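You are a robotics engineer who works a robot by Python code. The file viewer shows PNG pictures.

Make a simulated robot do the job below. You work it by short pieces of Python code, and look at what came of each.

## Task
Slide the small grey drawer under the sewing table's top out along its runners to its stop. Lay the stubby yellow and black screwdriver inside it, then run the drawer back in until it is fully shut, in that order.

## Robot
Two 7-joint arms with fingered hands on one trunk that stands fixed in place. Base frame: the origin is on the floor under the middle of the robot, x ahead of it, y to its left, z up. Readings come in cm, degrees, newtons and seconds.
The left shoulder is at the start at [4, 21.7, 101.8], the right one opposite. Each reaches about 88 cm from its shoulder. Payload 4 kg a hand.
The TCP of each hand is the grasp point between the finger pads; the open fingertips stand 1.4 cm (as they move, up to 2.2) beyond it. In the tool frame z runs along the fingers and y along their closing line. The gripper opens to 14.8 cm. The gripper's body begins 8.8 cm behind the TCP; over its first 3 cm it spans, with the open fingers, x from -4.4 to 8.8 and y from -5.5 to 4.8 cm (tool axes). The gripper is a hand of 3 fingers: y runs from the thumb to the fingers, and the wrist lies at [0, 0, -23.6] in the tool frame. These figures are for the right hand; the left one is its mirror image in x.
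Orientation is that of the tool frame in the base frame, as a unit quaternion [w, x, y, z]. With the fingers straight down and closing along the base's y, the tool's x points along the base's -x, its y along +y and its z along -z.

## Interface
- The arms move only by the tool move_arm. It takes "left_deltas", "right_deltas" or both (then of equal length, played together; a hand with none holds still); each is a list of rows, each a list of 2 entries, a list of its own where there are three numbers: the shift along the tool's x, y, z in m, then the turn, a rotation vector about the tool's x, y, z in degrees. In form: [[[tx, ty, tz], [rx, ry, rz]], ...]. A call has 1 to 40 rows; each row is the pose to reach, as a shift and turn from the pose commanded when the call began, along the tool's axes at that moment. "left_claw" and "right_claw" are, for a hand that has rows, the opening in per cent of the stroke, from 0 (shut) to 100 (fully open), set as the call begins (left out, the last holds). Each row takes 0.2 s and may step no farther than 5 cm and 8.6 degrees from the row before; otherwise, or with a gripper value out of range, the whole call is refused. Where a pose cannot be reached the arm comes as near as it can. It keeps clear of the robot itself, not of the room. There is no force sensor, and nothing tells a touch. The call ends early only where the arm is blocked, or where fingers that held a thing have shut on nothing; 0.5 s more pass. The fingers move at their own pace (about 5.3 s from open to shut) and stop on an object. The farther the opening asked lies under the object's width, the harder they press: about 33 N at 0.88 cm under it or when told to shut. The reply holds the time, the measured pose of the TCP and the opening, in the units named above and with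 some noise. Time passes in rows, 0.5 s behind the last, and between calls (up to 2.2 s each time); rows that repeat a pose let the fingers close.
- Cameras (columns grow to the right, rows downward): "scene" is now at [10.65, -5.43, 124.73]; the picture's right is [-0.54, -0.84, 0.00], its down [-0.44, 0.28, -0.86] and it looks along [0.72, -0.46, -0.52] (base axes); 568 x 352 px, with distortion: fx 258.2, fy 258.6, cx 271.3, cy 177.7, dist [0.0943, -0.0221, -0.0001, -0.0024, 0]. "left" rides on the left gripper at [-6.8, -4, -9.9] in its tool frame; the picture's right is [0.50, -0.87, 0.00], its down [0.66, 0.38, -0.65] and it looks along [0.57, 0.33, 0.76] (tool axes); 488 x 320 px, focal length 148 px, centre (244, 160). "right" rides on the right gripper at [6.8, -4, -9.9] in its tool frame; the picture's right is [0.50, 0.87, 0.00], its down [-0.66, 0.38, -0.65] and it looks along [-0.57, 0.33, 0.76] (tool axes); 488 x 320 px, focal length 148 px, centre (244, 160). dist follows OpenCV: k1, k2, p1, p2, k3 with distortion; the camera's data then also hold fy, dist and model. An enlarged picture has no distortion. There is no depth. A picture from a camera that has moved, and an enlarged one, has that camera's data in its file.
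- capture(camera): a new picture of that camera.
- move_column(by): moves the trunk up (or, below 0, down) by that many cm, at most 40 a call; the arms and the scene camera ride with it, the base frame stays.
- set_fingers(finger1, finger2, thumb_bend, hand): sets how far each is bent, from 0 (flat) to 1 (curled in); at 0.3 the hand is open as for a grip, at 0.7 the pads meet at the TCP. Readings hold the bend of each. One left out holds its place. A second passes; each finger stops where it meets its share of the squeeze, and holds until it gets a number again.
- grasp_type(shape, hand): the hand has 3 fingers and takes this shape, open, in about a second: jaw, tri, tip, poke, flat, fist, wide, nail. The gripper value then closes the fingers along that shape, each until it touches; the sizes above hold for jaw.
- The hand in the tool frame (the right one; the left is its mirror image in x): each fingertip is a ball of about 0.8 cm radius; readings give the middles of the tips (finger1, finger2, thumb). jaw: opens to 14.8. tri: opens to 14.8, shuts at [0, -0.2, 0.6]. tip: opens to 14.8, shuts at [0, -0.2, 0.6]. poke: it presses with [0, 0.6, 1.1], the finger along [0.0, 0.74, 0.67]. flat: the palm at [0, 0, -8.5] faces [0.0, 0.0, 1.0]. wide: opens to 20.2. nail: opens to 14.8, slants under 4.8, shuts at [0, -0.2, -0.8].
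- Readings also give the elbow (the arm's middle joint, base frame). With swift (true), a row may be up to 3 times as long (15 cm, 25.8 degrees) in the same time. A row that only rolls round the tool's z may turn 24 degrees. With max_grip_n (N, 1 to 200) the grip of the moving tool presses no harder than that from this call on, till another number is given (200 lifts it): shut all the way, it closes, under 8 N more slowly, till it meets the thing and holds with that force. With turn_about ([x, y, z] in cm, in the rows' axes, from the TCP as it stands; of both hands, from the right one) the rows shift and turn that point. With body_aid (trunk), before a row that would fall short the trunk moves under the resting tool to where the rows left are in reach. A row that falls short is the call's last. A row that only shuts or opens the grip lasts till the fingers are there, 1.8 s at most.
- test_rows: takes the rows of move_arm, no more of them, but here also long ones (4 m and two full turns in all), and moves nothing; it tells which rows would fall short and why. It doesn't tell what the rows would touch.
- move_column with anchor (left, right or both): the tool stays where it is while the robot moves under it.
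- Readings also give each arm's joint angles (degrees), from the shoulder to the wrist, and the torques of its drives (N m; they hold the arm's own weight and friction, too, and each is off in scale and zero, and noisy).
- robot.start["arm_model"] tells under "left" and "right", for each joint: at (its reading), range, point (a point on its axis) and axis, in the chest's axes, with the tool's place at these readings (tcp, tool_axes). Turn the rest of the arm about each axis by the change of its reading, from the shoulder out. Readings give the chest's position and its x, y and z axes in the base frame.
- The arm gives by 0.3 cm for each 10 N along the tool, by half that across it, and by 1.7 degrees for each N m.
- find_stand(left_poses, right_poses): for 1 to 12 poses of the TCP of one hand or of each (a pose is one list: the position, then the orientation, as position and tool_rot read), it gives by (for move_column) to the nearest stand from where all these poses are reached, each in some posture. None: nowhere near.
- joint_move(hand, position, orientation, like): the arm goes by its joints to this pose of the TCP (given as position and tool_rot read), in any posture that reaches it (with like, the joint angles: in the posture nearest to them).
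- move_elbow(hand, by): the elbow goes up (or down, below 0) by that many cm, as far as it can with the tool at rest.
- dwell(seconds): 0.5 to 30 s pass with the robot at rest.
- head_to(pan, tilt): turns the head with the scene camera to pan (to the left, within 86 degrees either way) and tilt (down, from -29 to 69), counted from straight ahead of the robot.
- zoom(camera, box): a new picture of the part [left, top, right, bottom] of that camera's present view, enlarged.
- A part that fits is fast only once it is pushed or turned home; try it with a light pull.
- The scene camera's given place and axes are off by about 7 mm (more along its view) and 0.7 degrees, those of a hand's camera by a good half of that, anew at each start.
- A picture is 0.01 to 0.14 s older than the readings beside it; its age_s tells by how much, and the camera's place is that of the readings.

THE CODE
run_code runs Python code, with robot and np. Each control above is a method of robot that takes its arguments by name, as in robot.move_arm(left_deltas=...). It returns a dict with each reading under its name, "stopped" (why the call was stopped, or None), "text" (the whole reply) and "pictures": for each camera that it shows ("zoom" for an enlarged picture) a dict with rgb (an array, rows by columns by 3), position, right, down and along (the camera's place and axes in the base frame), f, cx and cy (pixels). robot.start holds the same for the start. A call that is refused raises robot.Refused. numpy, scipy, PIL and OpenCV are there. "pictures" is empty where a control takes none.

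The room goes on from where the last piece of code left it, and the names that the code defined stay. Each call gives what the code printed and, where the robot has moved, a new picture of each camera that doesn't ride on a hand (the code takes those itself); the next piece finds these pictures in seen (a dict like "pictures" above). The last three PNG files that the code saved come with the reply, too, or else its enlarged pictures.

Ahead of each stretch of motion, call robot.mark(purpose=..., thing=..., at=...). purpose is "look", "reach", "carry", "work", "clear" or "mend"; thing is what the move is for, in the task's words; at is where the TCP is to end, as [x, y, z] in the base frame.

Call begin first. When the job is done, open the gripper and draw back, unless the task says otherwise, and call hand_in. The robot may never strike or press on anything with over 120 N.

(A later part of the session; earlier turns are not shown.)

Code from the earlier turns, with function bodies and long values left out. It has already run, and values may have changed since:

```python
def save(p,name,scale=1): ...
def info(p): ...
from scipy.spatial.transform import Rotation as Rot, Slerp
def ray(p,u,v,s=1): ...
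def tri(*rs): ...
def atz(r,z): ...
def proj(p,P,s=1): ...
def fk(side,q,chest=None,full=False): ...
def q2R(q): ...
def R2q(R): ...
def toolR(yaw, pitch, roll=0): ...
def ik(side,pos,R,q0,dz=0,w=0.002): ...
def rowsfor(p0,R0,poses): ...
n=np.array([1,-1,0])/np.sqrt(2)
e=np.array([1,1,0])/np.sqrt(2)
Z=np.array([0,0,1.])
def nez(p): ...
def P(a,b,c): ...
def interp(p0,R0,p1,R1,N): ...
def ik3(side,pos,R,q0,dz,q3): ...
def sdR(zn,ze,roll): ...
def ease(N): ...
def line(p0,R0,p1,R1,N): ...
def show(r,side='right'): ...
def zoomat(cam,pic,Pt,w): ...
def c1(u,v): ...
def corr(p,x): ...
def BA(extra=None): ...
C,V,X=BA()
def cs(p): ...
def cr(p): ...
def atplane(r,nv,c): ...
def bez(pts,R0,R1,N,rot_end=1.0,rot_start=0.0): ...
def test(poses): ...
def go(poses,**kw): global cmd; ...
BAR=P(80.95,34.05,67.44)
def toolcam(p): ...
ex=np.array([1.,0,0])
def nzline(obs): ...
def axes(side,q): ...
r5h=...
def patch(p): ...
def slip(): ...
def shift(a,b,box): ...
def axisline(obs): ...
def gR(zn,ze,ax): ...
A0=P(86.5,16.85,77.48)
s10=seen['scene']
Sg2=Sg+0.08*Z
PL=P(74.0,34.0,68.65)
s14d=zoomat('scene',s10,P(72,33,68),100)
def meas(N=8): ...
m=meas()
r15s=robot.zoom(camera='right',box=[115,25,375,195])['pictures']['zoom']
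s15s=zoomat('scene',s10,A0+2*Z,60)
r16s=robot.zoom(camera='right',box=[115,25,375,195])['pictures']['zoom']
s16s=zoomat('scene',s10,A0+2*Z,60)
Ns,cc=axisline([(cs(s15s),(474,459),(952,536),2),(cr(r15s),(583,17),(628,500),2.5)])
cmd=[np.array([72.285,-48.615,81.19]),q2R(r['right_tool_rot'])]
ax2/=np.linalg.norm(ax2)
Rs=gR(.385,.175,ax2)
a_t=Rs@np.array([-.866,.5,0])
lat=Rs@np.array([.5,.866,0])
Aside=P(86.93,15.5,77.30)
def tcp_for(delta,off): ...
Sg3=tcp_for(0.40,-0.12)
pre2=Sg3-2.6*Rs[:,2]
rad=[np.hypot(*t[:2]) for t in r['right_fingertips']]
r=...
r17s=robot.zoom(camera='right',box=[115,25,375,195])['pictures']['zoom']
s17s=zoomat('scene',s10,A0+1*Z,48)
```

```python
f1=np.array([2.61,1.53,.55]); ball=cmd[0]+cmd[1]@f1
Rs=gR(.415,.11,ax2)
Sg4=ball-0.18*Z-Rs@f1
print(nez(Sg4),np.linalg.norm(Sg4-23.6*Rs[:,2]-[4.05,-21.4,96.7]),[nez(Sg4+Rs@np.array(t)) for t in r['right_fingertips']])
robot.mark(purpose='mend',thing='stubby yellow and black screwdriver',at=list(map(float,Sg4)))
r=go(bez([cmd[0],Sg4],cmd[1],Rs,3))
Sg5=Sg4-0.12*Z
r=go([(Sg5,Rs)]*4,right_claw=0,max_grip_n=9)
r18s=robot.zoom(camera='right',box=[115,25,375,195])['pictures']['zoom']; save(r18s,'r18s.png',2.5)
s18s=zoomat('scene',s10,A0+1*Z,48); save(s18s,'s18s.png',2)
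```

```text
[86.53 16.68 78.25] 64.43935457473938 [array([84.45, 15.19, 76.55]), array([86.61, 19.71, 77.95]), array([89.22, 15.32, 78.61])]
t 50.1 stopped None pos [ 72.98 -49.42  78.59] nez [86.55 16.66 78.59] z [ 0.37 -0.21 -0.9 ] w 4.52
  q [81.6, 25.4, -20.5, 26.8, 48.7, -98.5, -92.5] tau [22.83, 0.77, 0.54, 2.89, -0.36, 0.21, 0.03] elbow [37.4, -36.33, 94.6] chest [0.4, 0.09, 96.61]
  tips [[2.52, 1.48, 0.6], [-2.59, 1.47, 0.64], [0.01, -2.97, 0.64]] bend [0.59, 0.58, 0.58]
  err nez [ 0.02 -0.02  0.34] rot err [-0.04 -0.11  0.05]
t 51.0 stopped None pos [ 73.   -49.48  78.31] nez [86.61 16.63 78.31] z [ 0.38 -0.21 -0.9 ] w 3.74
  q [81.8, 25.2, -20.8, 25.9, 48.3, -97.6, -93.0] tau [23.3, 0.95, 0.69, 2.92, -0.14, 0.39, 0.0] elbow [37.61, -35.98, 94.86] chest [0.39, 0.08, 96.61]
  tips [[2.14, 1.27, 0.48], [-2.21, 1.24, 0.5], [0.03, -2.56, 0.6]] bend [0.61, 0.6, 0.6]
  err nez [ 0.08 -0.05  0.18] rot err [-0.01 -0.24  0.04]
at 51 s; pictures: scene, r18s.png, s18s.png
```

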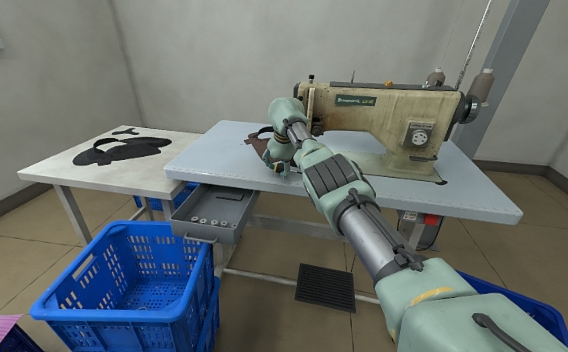

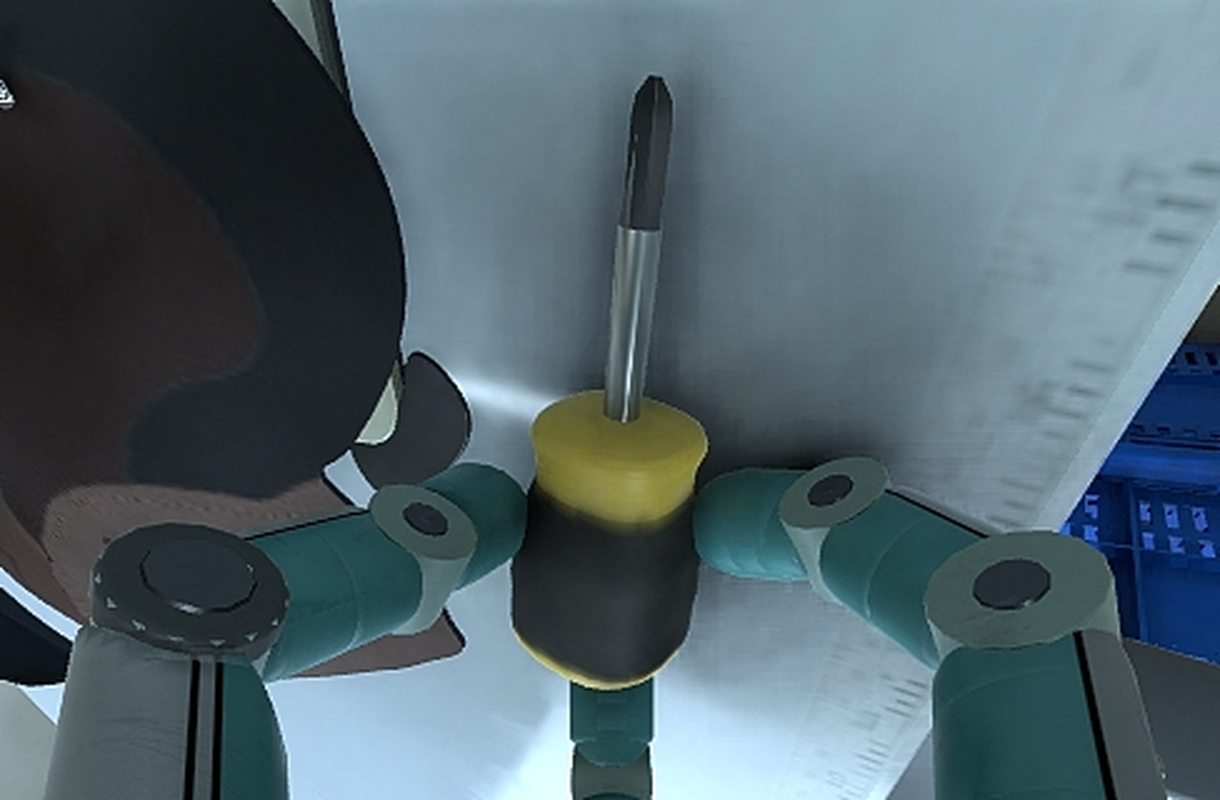

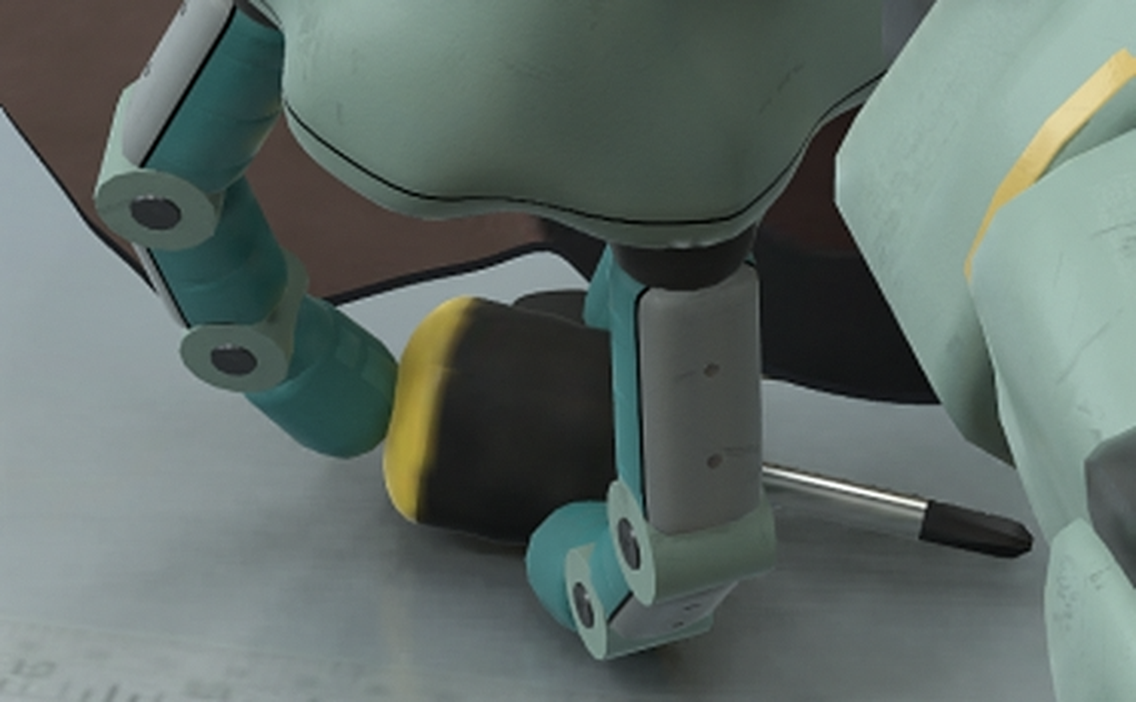

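```python
robot.mark(purpose='carry',thing='stubby yellow and black screwdriver',at=list(map(float,PL)))
up=Sg5+2.0*Z-0.3*n
r=go(bez([cmd[0],Sg5+1.2*Z,up],Rs,Rs,5))
r19s=robot.zoom(camera='right',box=[115,25,375,195])['pictures']['zoom']; save(r19s,'r19s.png',2.5)
s19s=zoomat('scene',s10,A0+1*Z,48); save(s19s,'s19s.png',2)
```

```text
t 52.4 stopped None pos [ 72.79 -49.18  80.14] nez [86.25 16.69 80.14] z [ 0.37 -0.21 -0.9 ] w 3.69
  q [82.2, 25.5, -19.6, 29.1, 49.5, -102.2, -90.7] tau [25.92, 0.52, 1.33, 3.69, -0.15, 0.29, 0.06] elbow [37.38, -36.63, 95.18] chest [0.45, 0.04, 96.61]
  tips [[2.12, 1.28, 0.63], [-2.19, 1.31, 0.46], [0.02, -2.62, 0.52]] bend [0.61, 0.61, 0.6]
  err nez [0.02 0.02 0.01] rot err [-0.   -0.21  0.17]
at 52 s; pictures: scene, r19s.png, s19s.png
```

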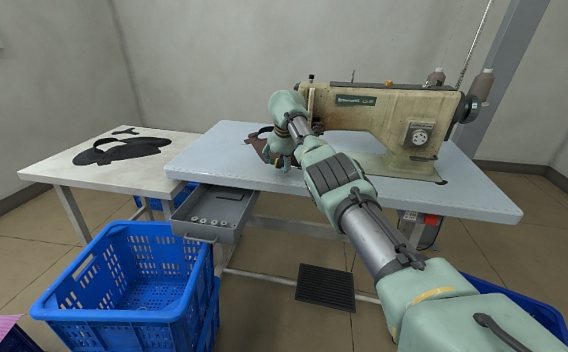

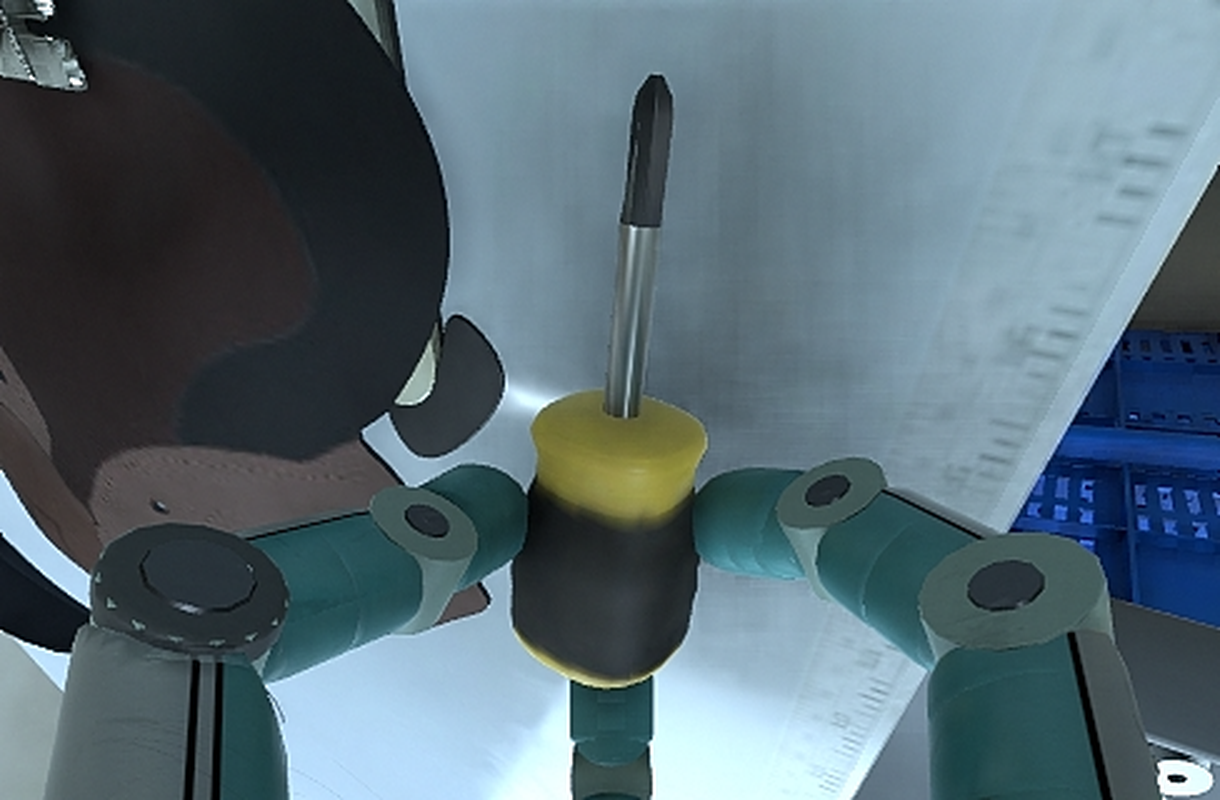

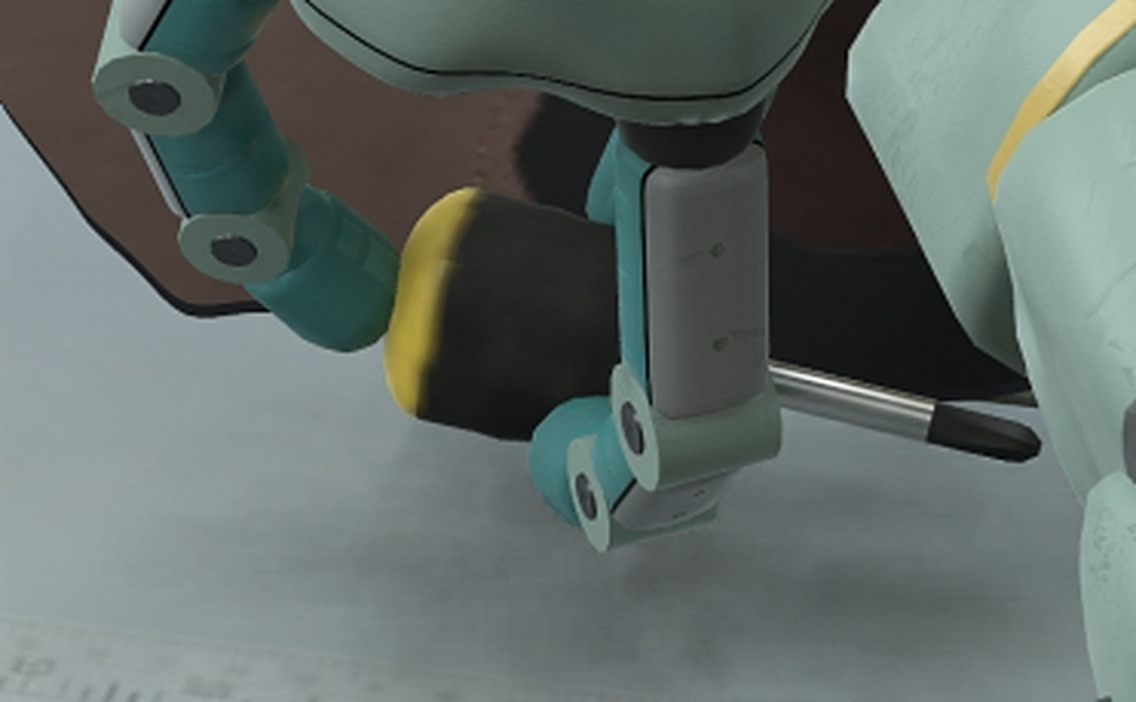

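```python
from scipy.interpolate import CubicSpline, PchipInterpolator
def spline(pts,R0,R1,N,rot_end=1.0,rot_start=0.):
    pts=np.array([nez(p) for p in pts]); s=np.r_[0,np.cumsum(np.linalg.norm(np.diff(pts,axis=0),axis=1))]; f=PchipInterpolator(s/s[-1],pts)
    sl=Slerp([0,1],Rot.from_matrix([R0,R1])); out=[]
    for t,u in zip(ease(N),np.linspace(0,1,N+1)[1:]):
        w=np.clip((u-rot_start)/(rot_end-rot_start),0,1); w=(1-np.cos(np.pi*w))/2
        out.append((P(*f(min(t,1))),sl(min(1,w)).as_matrix()))
    return out
Rp=Rot.from_euler('z',9,degrees=True).as_matrix()@Rs
PL=P(73.8,34.2,68.2)
path=spline([cmd[0],P(81,25.2,81.2),P(75.2,32.5,80.2),P(73.8,34.2,76.5),P(73.8,34.2,70.5)],Rs,Rp,20,rot_end=.65)
print([tuple(nez(p).round(1)) for p,_ in path][8:])
robot.mark(purpose='carry',thing='stubby yellow and black screwdriver',at=list(map(float,PL)))
r=go(path)
r20=robot.capture(camera='right')['pictures']['right']; save(r20,'r20.png',2.5)
s20d=zoomat('scene',s10,P(72,33,68),100); save(s20d,'s20d.png',2)
```

```text
[(np.float64(79.4), np.float64(27.3), np.float64(81.1)), (np.float64(77.8), np.float64(29.3), np.float64(80.9)), (np.float64(76.3), np.float64(31.1), np.float64(80.6)), (np.float64(75.2), np.float64(32.5), np.float64(80.2)), (np.float64(74.3), np.float64(33.6), np.float64(78.7)), (np.float64(73.8), np.float64(34.2), np.float64(76.6)), (np.float64(73.8), np.float64(34.2), np.float64(75.0)), (np.float64(73.8), np.float64(34.2), np.float64(73.5)), (np.float64(73.8), np.float64(34.2), np.float64(72.2)), (np.float64(73.8), np.float64(34.2), np.float64(71.3)), (np.float64(73.8), np.float64(34.2), np.float64(70.7)), (np.float64(73.8), np.float64(34.2), np.float64(70.5))]
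t 57.4 stopped None pos [ 76.41 -27.99  70.51] nez [73.82 34.24 70.51] z [ 0.4  -0.16 -0.9 ] w 3.71
  q [70.3, 9.5, -23.5, 39.3, 45.0, -99.7, -79.8] tau [28.19, 0.84, 1.06, 3.15, -0.37, 0.37, -0.06] elbow [39.21, -26.53, 87.18] chest [0.47, 0.02, 96.65]
  tips [[2.15, 1.24, 0.6], [-2.19, 1.31, 0.46], [0.02, -2.58, 0.59]] bend [0.61, 0.61, 0.6]
  err nez [0.02 0.04 0.01] rot err [ 0.19 -0.18 -0.11]
at 57 s; pictures: scene, r20.png, s20d.png
```

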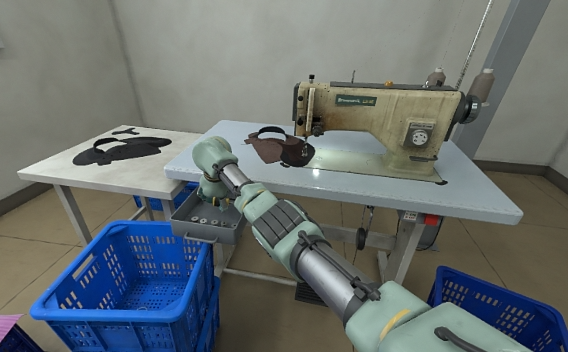

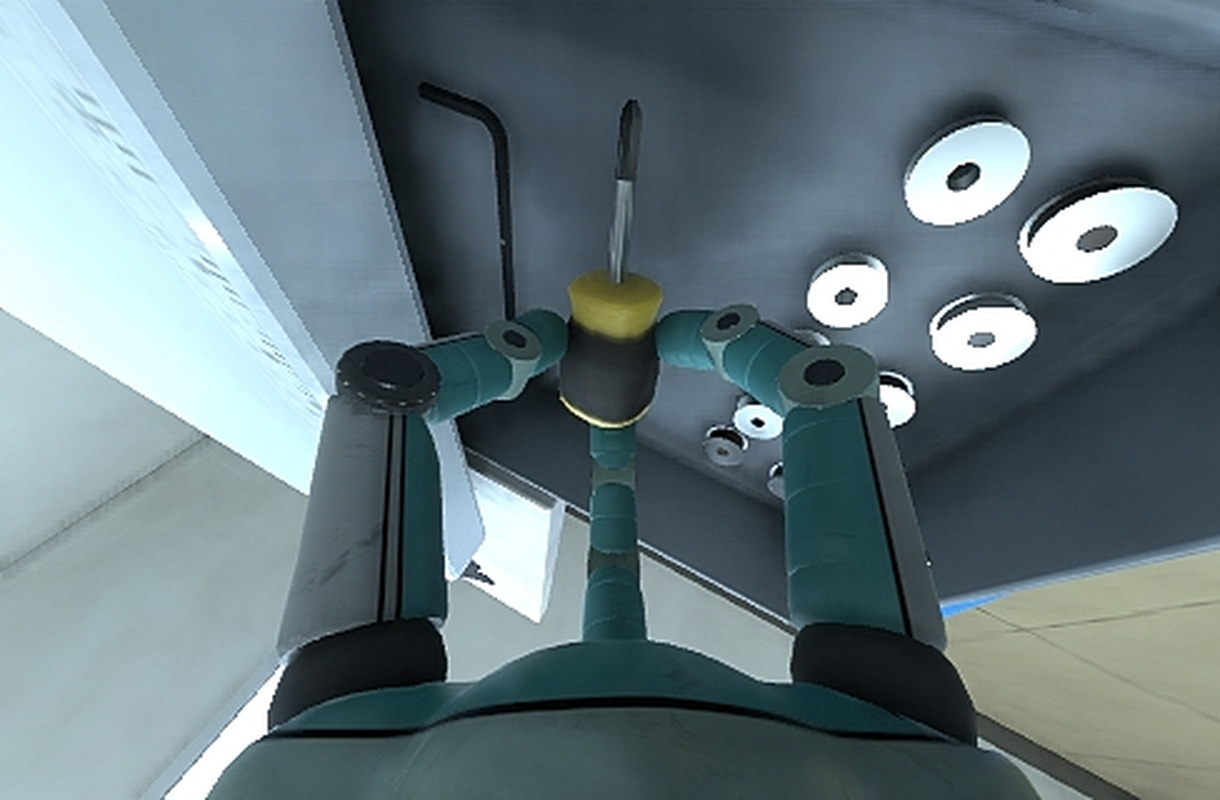

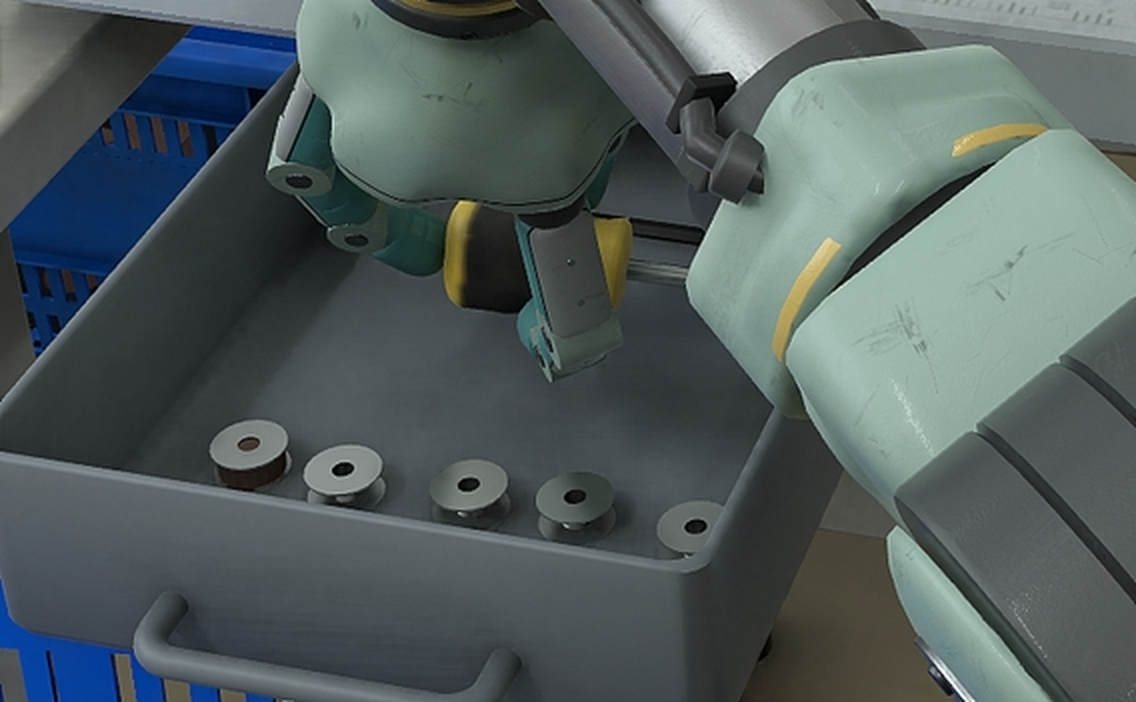

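```python
for nm,a,b in [('hex end',(421,89),(796,184)),('hex glint',(503,242),(625,219)),('bob5',(964,177),(693,526)),('bob4',(846,296),(573,497)),('bob2',(758,422),(341,470)),('bob1',(722,452),(247,444))]:
    t=tri(ray(cr(r20),*a,2.5),ray(cs(s14d),*b,2)); print(nm,nez(t[0]),t[1])
print('bobbin height',atplane(ray(cs(s14d),573,521,2),n,67.1)[2]-atplane(ray(cs(s14d),574,544,2),n,67.1)[2])
```

```text
hex end [84.81 29.64 65.85] [0.09 0.09]
hex glint [81.03 33.92 66.47] [0.07 0.07]
bob5 [67.78 27.13 66.65] [0.09 0.09]
bob4 [68.2  30.68 66.63] [0.07 0.07]
bob2 [67.81 37.24 66.64] [0.05 0.05]
bob1 [68.24 40.23 66.65] [0.06 0.06]
bobbin height 0.819566374545559
at 57 s; pictures: none, as the robot has not moved
```

```python
PL=P(73.9,34.2,68.2)
robot.mark(purpose='carry',thing='stubby yellow and black screwdriver',at=list(map(float,PL)))
r=go(bez([cmd[0],PL],Rp,Rp,5))
robot.mark(purpose='clear',thing='stubby yellow and black screwdriver',at=list(map(float,PL+0.25*Z)))
r=go([(PL,Rp),(PL+0.12*Z,Rp),(PL+0.25*Z,Rp)],right_claw=34)
r21=robot.capture(camera='right')['pictures']['right']; save(r21,'r21.png',2.5)
s21d=zoomat('scene',s10,P(72,33,68),100); save(s21d,'s21d.png',2)
```

```text
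t 58.7 stopped None pos [ 76.51 -28.13  68.21] nez [73.99 34.21 68.21] z [ 0.4  -0.16 -0.9 ] w 3.71
  q [69.2, 9.5, -24.6, 37.0, 43.7, -95.0, -81.6] tau [27.11, 0.3, 1.2, 3.56, -0.44, 0.38, -0.04] elbow [38.8, -26.54, 86.11] chest [0.47, 0.03, 96.65]
  tips [[2.15, 1.24, 0.6], [-2.19, 1.31, 0.46], [0.02, -2.58, 0.59]] bend [0.61, 0.61, 0.6]
  err nez [0.09 0.01 0.01] rot err [ 0.19 -0.18 -0.11]
t 60.5 stopped None pos [ 76.48 -28.04  68.34] nez [73.91 34.25 68.34] z [ 0.4  -0.16 -0.9 ] w 5.02
  q [69.3, 9.5, -24.5, 37.0, 43.8, -95.4, -81.5] tau [26.81, 0.2, 1.43, 3.37, -0.16, 0.21, 0.03] elbow [38.79, -26.24, 86.51] chest [0.46, 0.03, 96.65]
  tips [[2.97, 1.7, 0.63], [-2.78, 1.58, 0.59], [0.05, -3.22, 0.62]] bend [0.56, 0.57, 0.56]
  err nez [ 0.01  0.05 -0.11] rot err [ 0.19 -0.18 -0.11]
at 60 s; pictures: scene, r21.png, s21d.png
```

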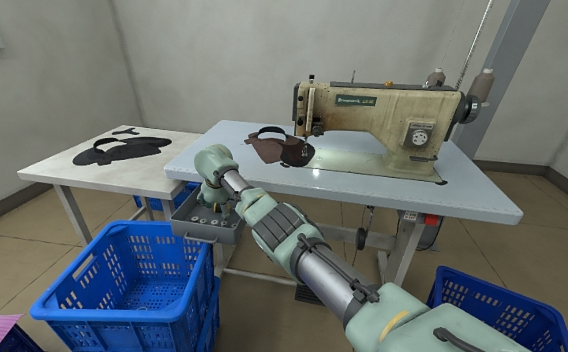

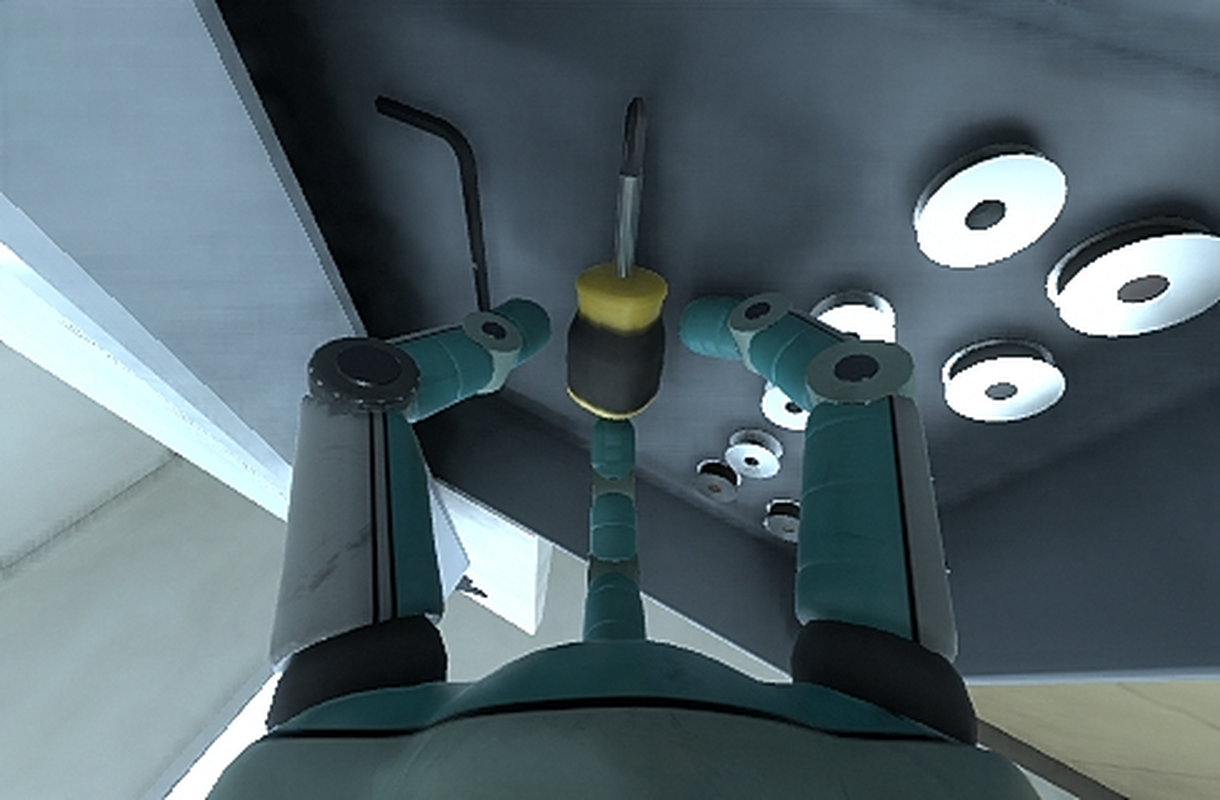

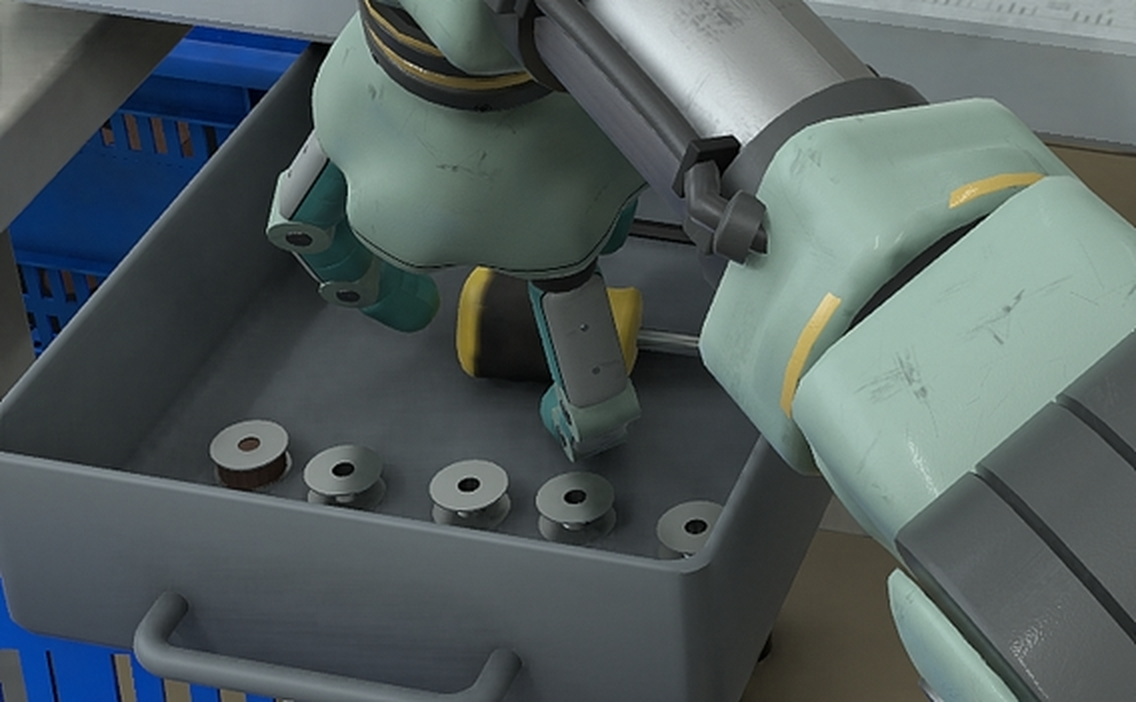

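```python
print('shut thumb: distal',atplane(ray(toolcam(r5h),531,369,2.5),ex,.85),'knuckle',atplane(ray(toolcam(r5h),292,410,2.5),ex,.95))
def handpts(shut):
    ch=[(4.3,-8.8,1.3),(4.7,-4.1,1.1),(2.4,-1.0,.95),(.8,.6,.85)] if shut else [(4.3,-8.8,1.3),(5.9,-4.5,1.1),(4.2,-1.6,.95),(3.35,.6,.85)]
    out=[]
    for dv in ([.866,.5],[-.866,.5],[0,-1]):
        for a,b in zip(ch[:-1],ch[1:]):
            for t in np.linspace(0,1,5):
                q=np.array(a)*(1-t)+np.array(b)*t; out.append([dv[0]*q[0],dv[1]*q[0],q[1],q[2]])
    out+=[[0,0,-12,5.2],[0,0,-18,3.5],[0,0,-23.6,6],[7.2,-4.2,-10.5,2]]
    return np.array(out)
BOX={'table':([79.85,-50,72],[135,56,75.95]),'front':([60.9,24.1,65.4],[61.3,44,71.35]),'right':([60.9,24.1,65.4],[90,24.5,71.35]),'left':([60.9,43.6,65.4],[90,44,71.35]),'handle':([58.5,29,67],[61,39,67.9]),'crate':([38,33,0],[78,75,57.6])}
def clear(poses,shut,boxes=BOX):
    hp=handpts(shut); best={}
    for i,(p,R) in enumerate(poses):
        W=p+hp[:,:3]@R.T; Q=np.c_[W@n,W@e,W[:,2]]
        for k,(lo,hi) in boxes.items():
            dd=(np.linalg.norm(Q-np.clip(Q,lo,hi),axis=1)-hp[:,3]).min()
            if k not in best or dd<best[k][0]: best[k]=(round(float(dd),2),i)
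    return best
Rc_=toolR(-37,12)
def pushTCP(nbar): return P(nbar,34.05,67.44)-1.68*Rc_[:,2]+0.2*Rc_[:,1]
out1=cmd[0]-4*Rp[:,2]+1.5*Z
p1=bez([cmd[0],cmd[0]-3*Rp[:,2],out1],Rp,Rp,5)
prePush=pushTCP(58.95-1.5)
p2=spline([out1,P(66.5,33.5,77.5),P(59,33.8,77.0),P(55.3,33.8,72.5),P(55.2,33.8,68.6),prePush],Rp,Rc_,18,rot_start=.1,rot_end=.92)
print(nez(out1),nez(prePush)); print(clear(p1,False)); print(clear(p2[:10],False)); print(clear(p2,True)); print(clear([(pushTCP(81.5),Rc_)],True,{'table':BOX['table']}))
print(test(p1+p2+[(pushTCP(x),Rc_) for x in (62,66,70,74,78,81.7)]))
```

```text
shut thumb: distal [ 0.85 -2.12 -1.59] knuckle [ 0.95 -4.37 -3.95]
[72.33 33.51 73.56] [55.78 33.82 67.59]
{'table': (1.62, 0), 'front': (5.02, 2), 'right': (3.83, 1), 'left': (3.96, 0), 'handle': (6.42, 0), 'crate': (8.65, 0)}
{'table': (3.62, 0), 'front': (2.93, 8), 'right': (4.96, 0), 'left': (6.22, 0), 'handle': (6.0, 9), 'crate': (13.45, 0)}
{'table': (4.64, 0), 'front': (3.52, 17), 'right': (5.67, 0), 'left': (7.65, 0), 'handle': (1.15, 17), 'crate': (7.32, 17)}
{'table': (0.61, 0)}
every row is in reach
right fingertips at the last pose, as now bent (base frame): [[79.0, -35.2, 65.9], [82.4, -30.7, 66.0], [81.5, -33.5, 70.8]]
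at 60 s; pictures: scene
```

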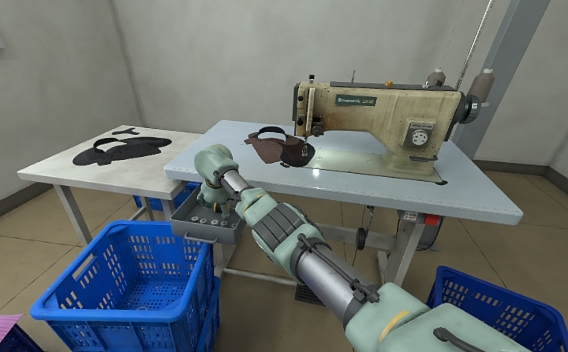

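```python
robot.mark(purpose='clear',thing='stubby yellow and black screwdriver',at=list(map(float,out1)))
r=go(p1); assert not r['stopped']
robot.mark(purpose='reach',thing='small grey drawer',at=list(map(float,prePush)))
r=go(p2,right_claw=0,max_grip_n=25)
r22=robot.capture(camera='right')['pictures']['right']
r22h=zoomat('right',r22,BAR-22*n,220); save(r22h,'r22h.png',2.5)
print(proj(cr(r22h),X['rootL']-22*n,2.5),proj(cr(r22h),X['rootR']-22*n,2.5),proj(cr(r22h),BAR-22*n,2.5))
s22d=zoomat('scene',s10,P(69,33,68),110); save(s22d,'s22d.png',2)
pc=np.array(r['right_position']);Rc=q2R(r['right_tool_rot']); print([nez(pc+Rc@np.array(t)) for t in r['right_fingertips']])
```

```text
t 61.9 stopped None pos [ 74.77 -27.54  73.57] nez [72.34 33.4  73.57] z [ 0.41 -0.15 -0.9 ] w 4.97
  q [68.2, 10.0, -19.7, 50.6, 48.7, -112.8, -73.5] tau [25.88, 0.44, 1.59, 3.36, -0.19, 0.19, 0.06] elbow [38.59, -26.89, 85.86] chest [0.46, 0.03, 96.65]
  tips [[2.97, 1.7, 0.63], [-2.78, 1.58, 0.59], [0.05, -3.22, 0.62]] bend [0.56, 0.57, 0.56]
  err nez [ 0.01 -0.11  0.01] rot err [ 0.11 -0.28  0.06]
t 66.7 stopped None pos [ 63.44 -15.59  67.58] nez [55.88 33.84 67.58] z [ 0.78 -0.59 -0.2 ] w 0.0
  q [45.5, 11.3, -68.4, 86.9, 12.4, -128.3, -46.9] tau [20.08, -0.81, 3.47, 2.12, -1.13, -0.16, -0.03] elbow [30.79, -26.19, 72.01] chest [0.4, 0.16, 96.53]
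  tips [[0.63, 0.39, 0.7], [-0.7, 0.43, 0.7], [0.09, -0.71, 0.64]] bend [0.7, 0.7, 0.7]
  err nez [ 0.1   0.02 -0.01] rot err [ 0.24 -0.05  0.24]
[511.83 465.46] [751.66 107.21] [619.08 388.32]
[array([56.57, 33.3 , 67.05]), array([56.38, 34.61, 67.02]), array([56.66, 33.85, 68.14])]
at 67 s; pictures: scene, r22h.png, s22d.png
```

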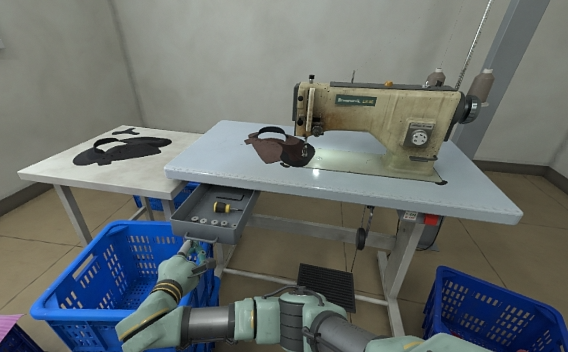

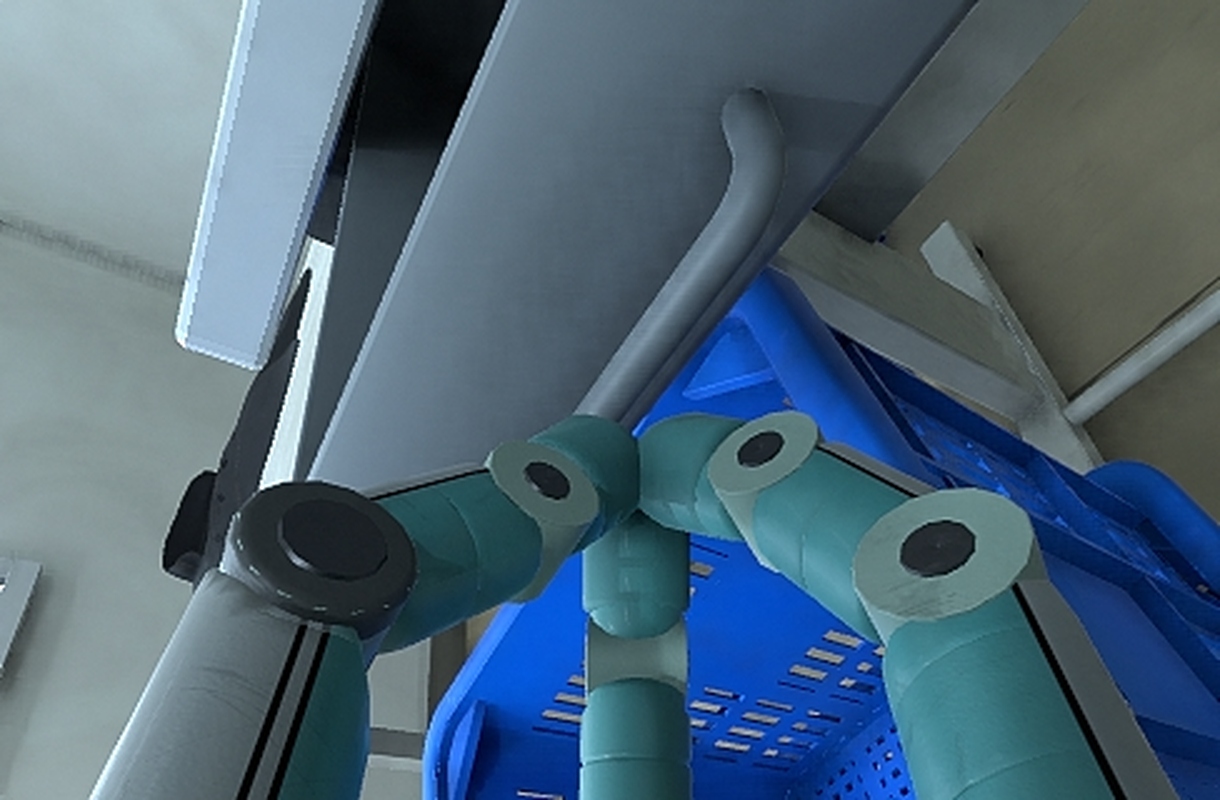

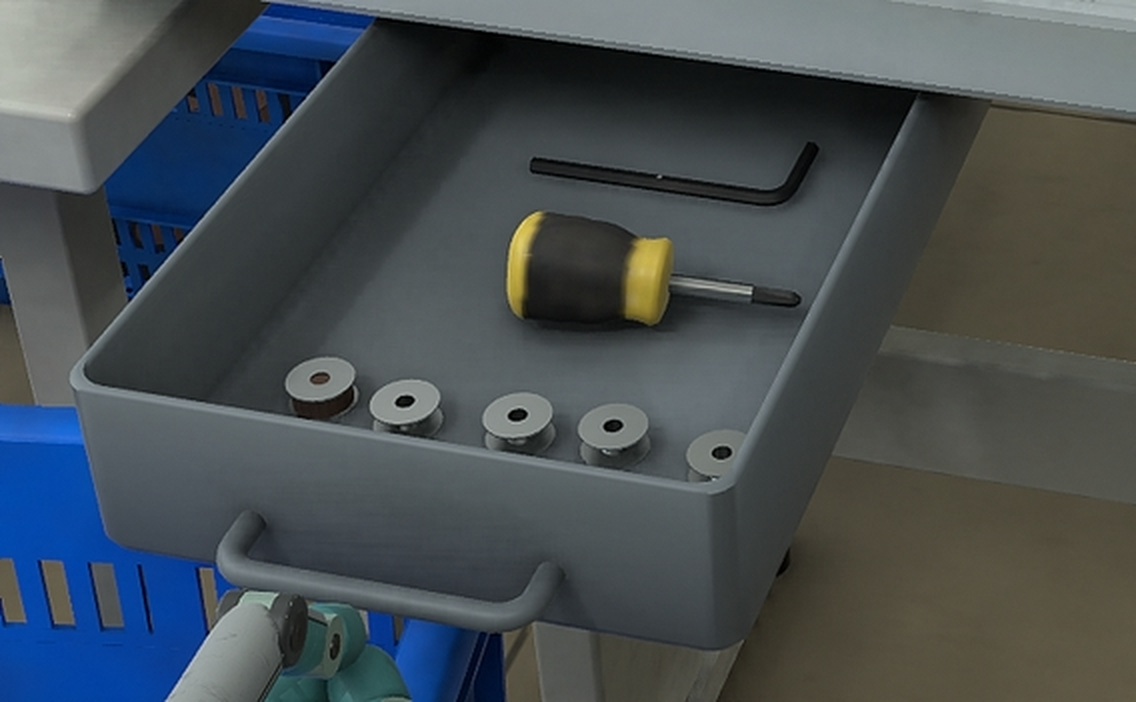

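```python
end=pushTCP(81.0)
robot.mark(purpose='work',thing='small grey drawer',at=list(map(float,end)))
r=go(bez([cmd[0],end],Rc_,Rc_,26))
r23=robot.capture(camera='right')['pictures']['right']
r23h=zoomat('right',r23,BAR,220); save(r23h,'r23h.png',2.5)
print(proj(cr(r23h),X['rootL'],2.5),proj(cr(r23h),X['rootR'],2.5),proj(cr(r23h),BAR,2.5))
s23=robot.zoom(camera='scene',box=[190,165,270,215])['pictures']['zoom']; save(s23,'s23.png',2)
```

```text
t 72.4 stopped None pos [ 79.95 -32.21  67.57] nez [79.31 33.76 67.57] z [ 0.78 -0.59 -0.21] w 0.0
  q [64.9, 15.4, -82.7, 43.0, 8.4, -74.6, -55.0] tau [29.25, 1.87, 3.45, -0.05, -1.96, -0.41, -0.05] elbow [36.82, -28.39, 81.96] chest [0.36, -0.01, 96.66]
  tips [[0.56, 0.62, 0.68], [-0.62, 0.55, 0.67], [0.03, -0.51, 0.58]] bend [0.7, 0.7, 0.7]
  err nez [-0.02 -0.06 -0.02] rot err [ 0.1  -0.05  0.31]
[504.69 456.3 ] [764.25  92.  ] [619.51 388.67]
at 72 s; pictures: scene, r23h.png, s23.png
```

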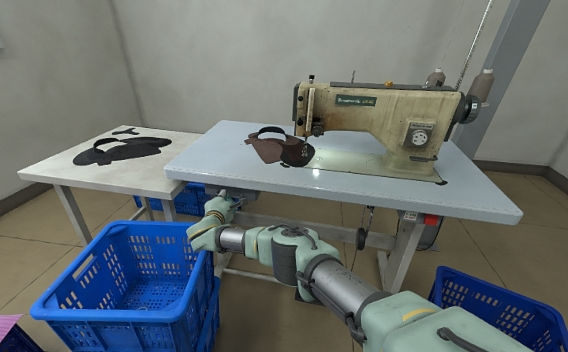

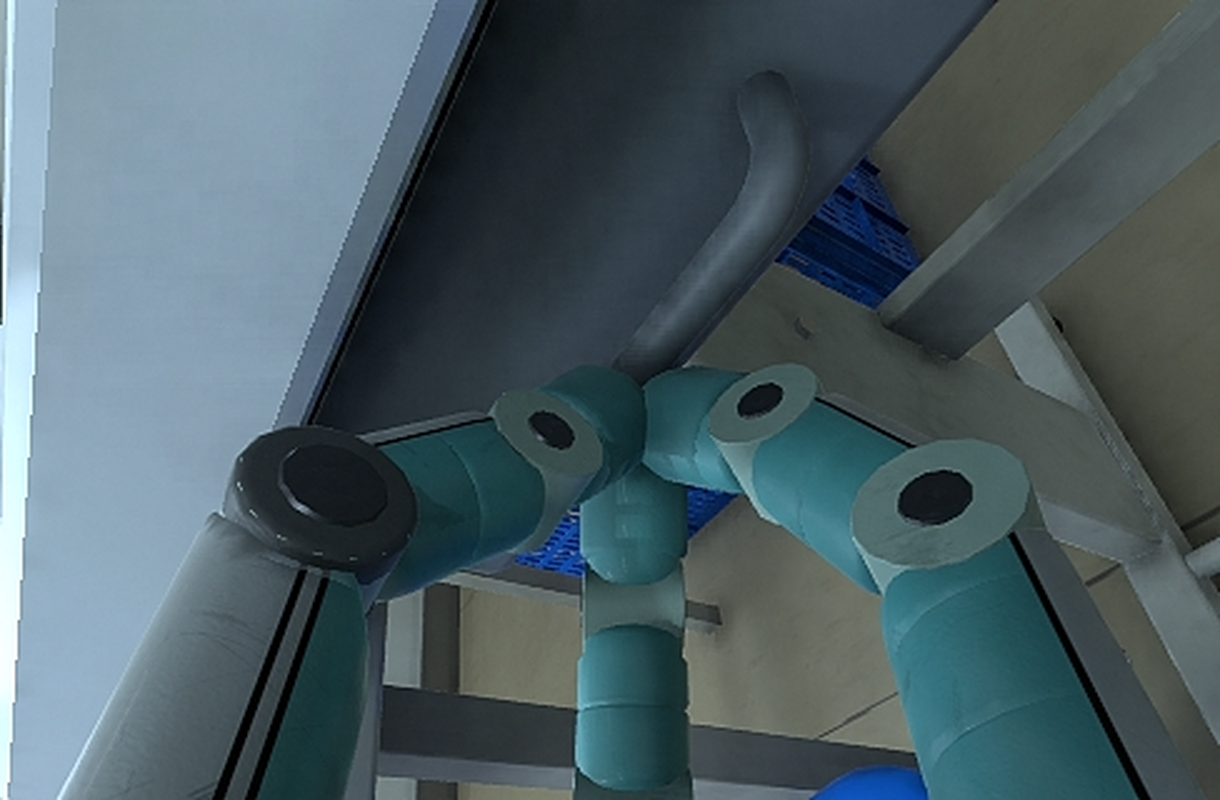

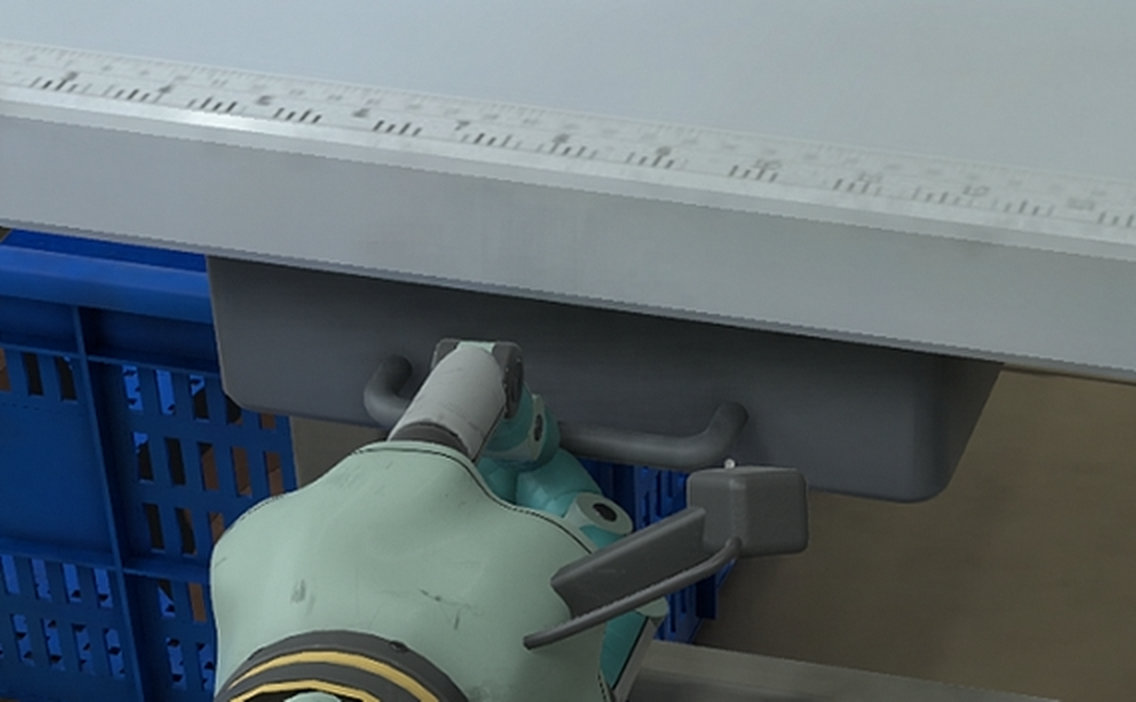

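```python
end2=pushTCP(81.5)+0.05*Z
robot.mark(purpose='work',thing='small grey drawer',at=list(map(float,end2)))
r=go(bez([cmd[0],end2],Rc_,Rc_,3))
r24h=zoomat('right',r23,BAR,220); save(r24h,'r24h.png',2.5)
print(proj(cr(r24h),X['rootR'],2.5))
s24=robot.zoom(camera='scene',box=[190,165,270,215])['pictures']['zoom']; save(s24,'s24.png',2)
print('drawer shift',shift(s23,s24,(420,205,500,265)),'table',shift(s23,s24,(300,50,560,130)))
print(proj(cs(s24),X['rootR'],2),proj(cs(s24),X['rootR']-n,2))
```

```text
t 73.6 stopped None pos [ 80.2 -32.2  67.7] nez [79.48 33.94 67.7 ] z [ 0.78 -0.58 -0.21] w 0.0
  q [65.2, 14.9, -82.9, 41.5, 8.2, -73.3, -55.3] tau [30.54, 3.48, 3.7, -1.29, -2.01, -0.38, -0.01] elbow [36.95, -28.31, 81.72] chest [0.3, 0.1, 96.67]
  tips [[0.56, 0.62, 0.68], [-0.6, 0.62, 0.64], [0.01, -0.47, 0.54]] bend [0.69, 0.69, 0.7]
  err nez [-0.35  0.13  0.06] rot err [ 0.06 -0.33  0.21]
[778.09  90.85]
drawer shift [0.37 0.7 ] table [0.32 0.84]
[732.86 417.19] [720.62 439.31]
at 74 s; pictures: scene, r24h.png, s24.png
```

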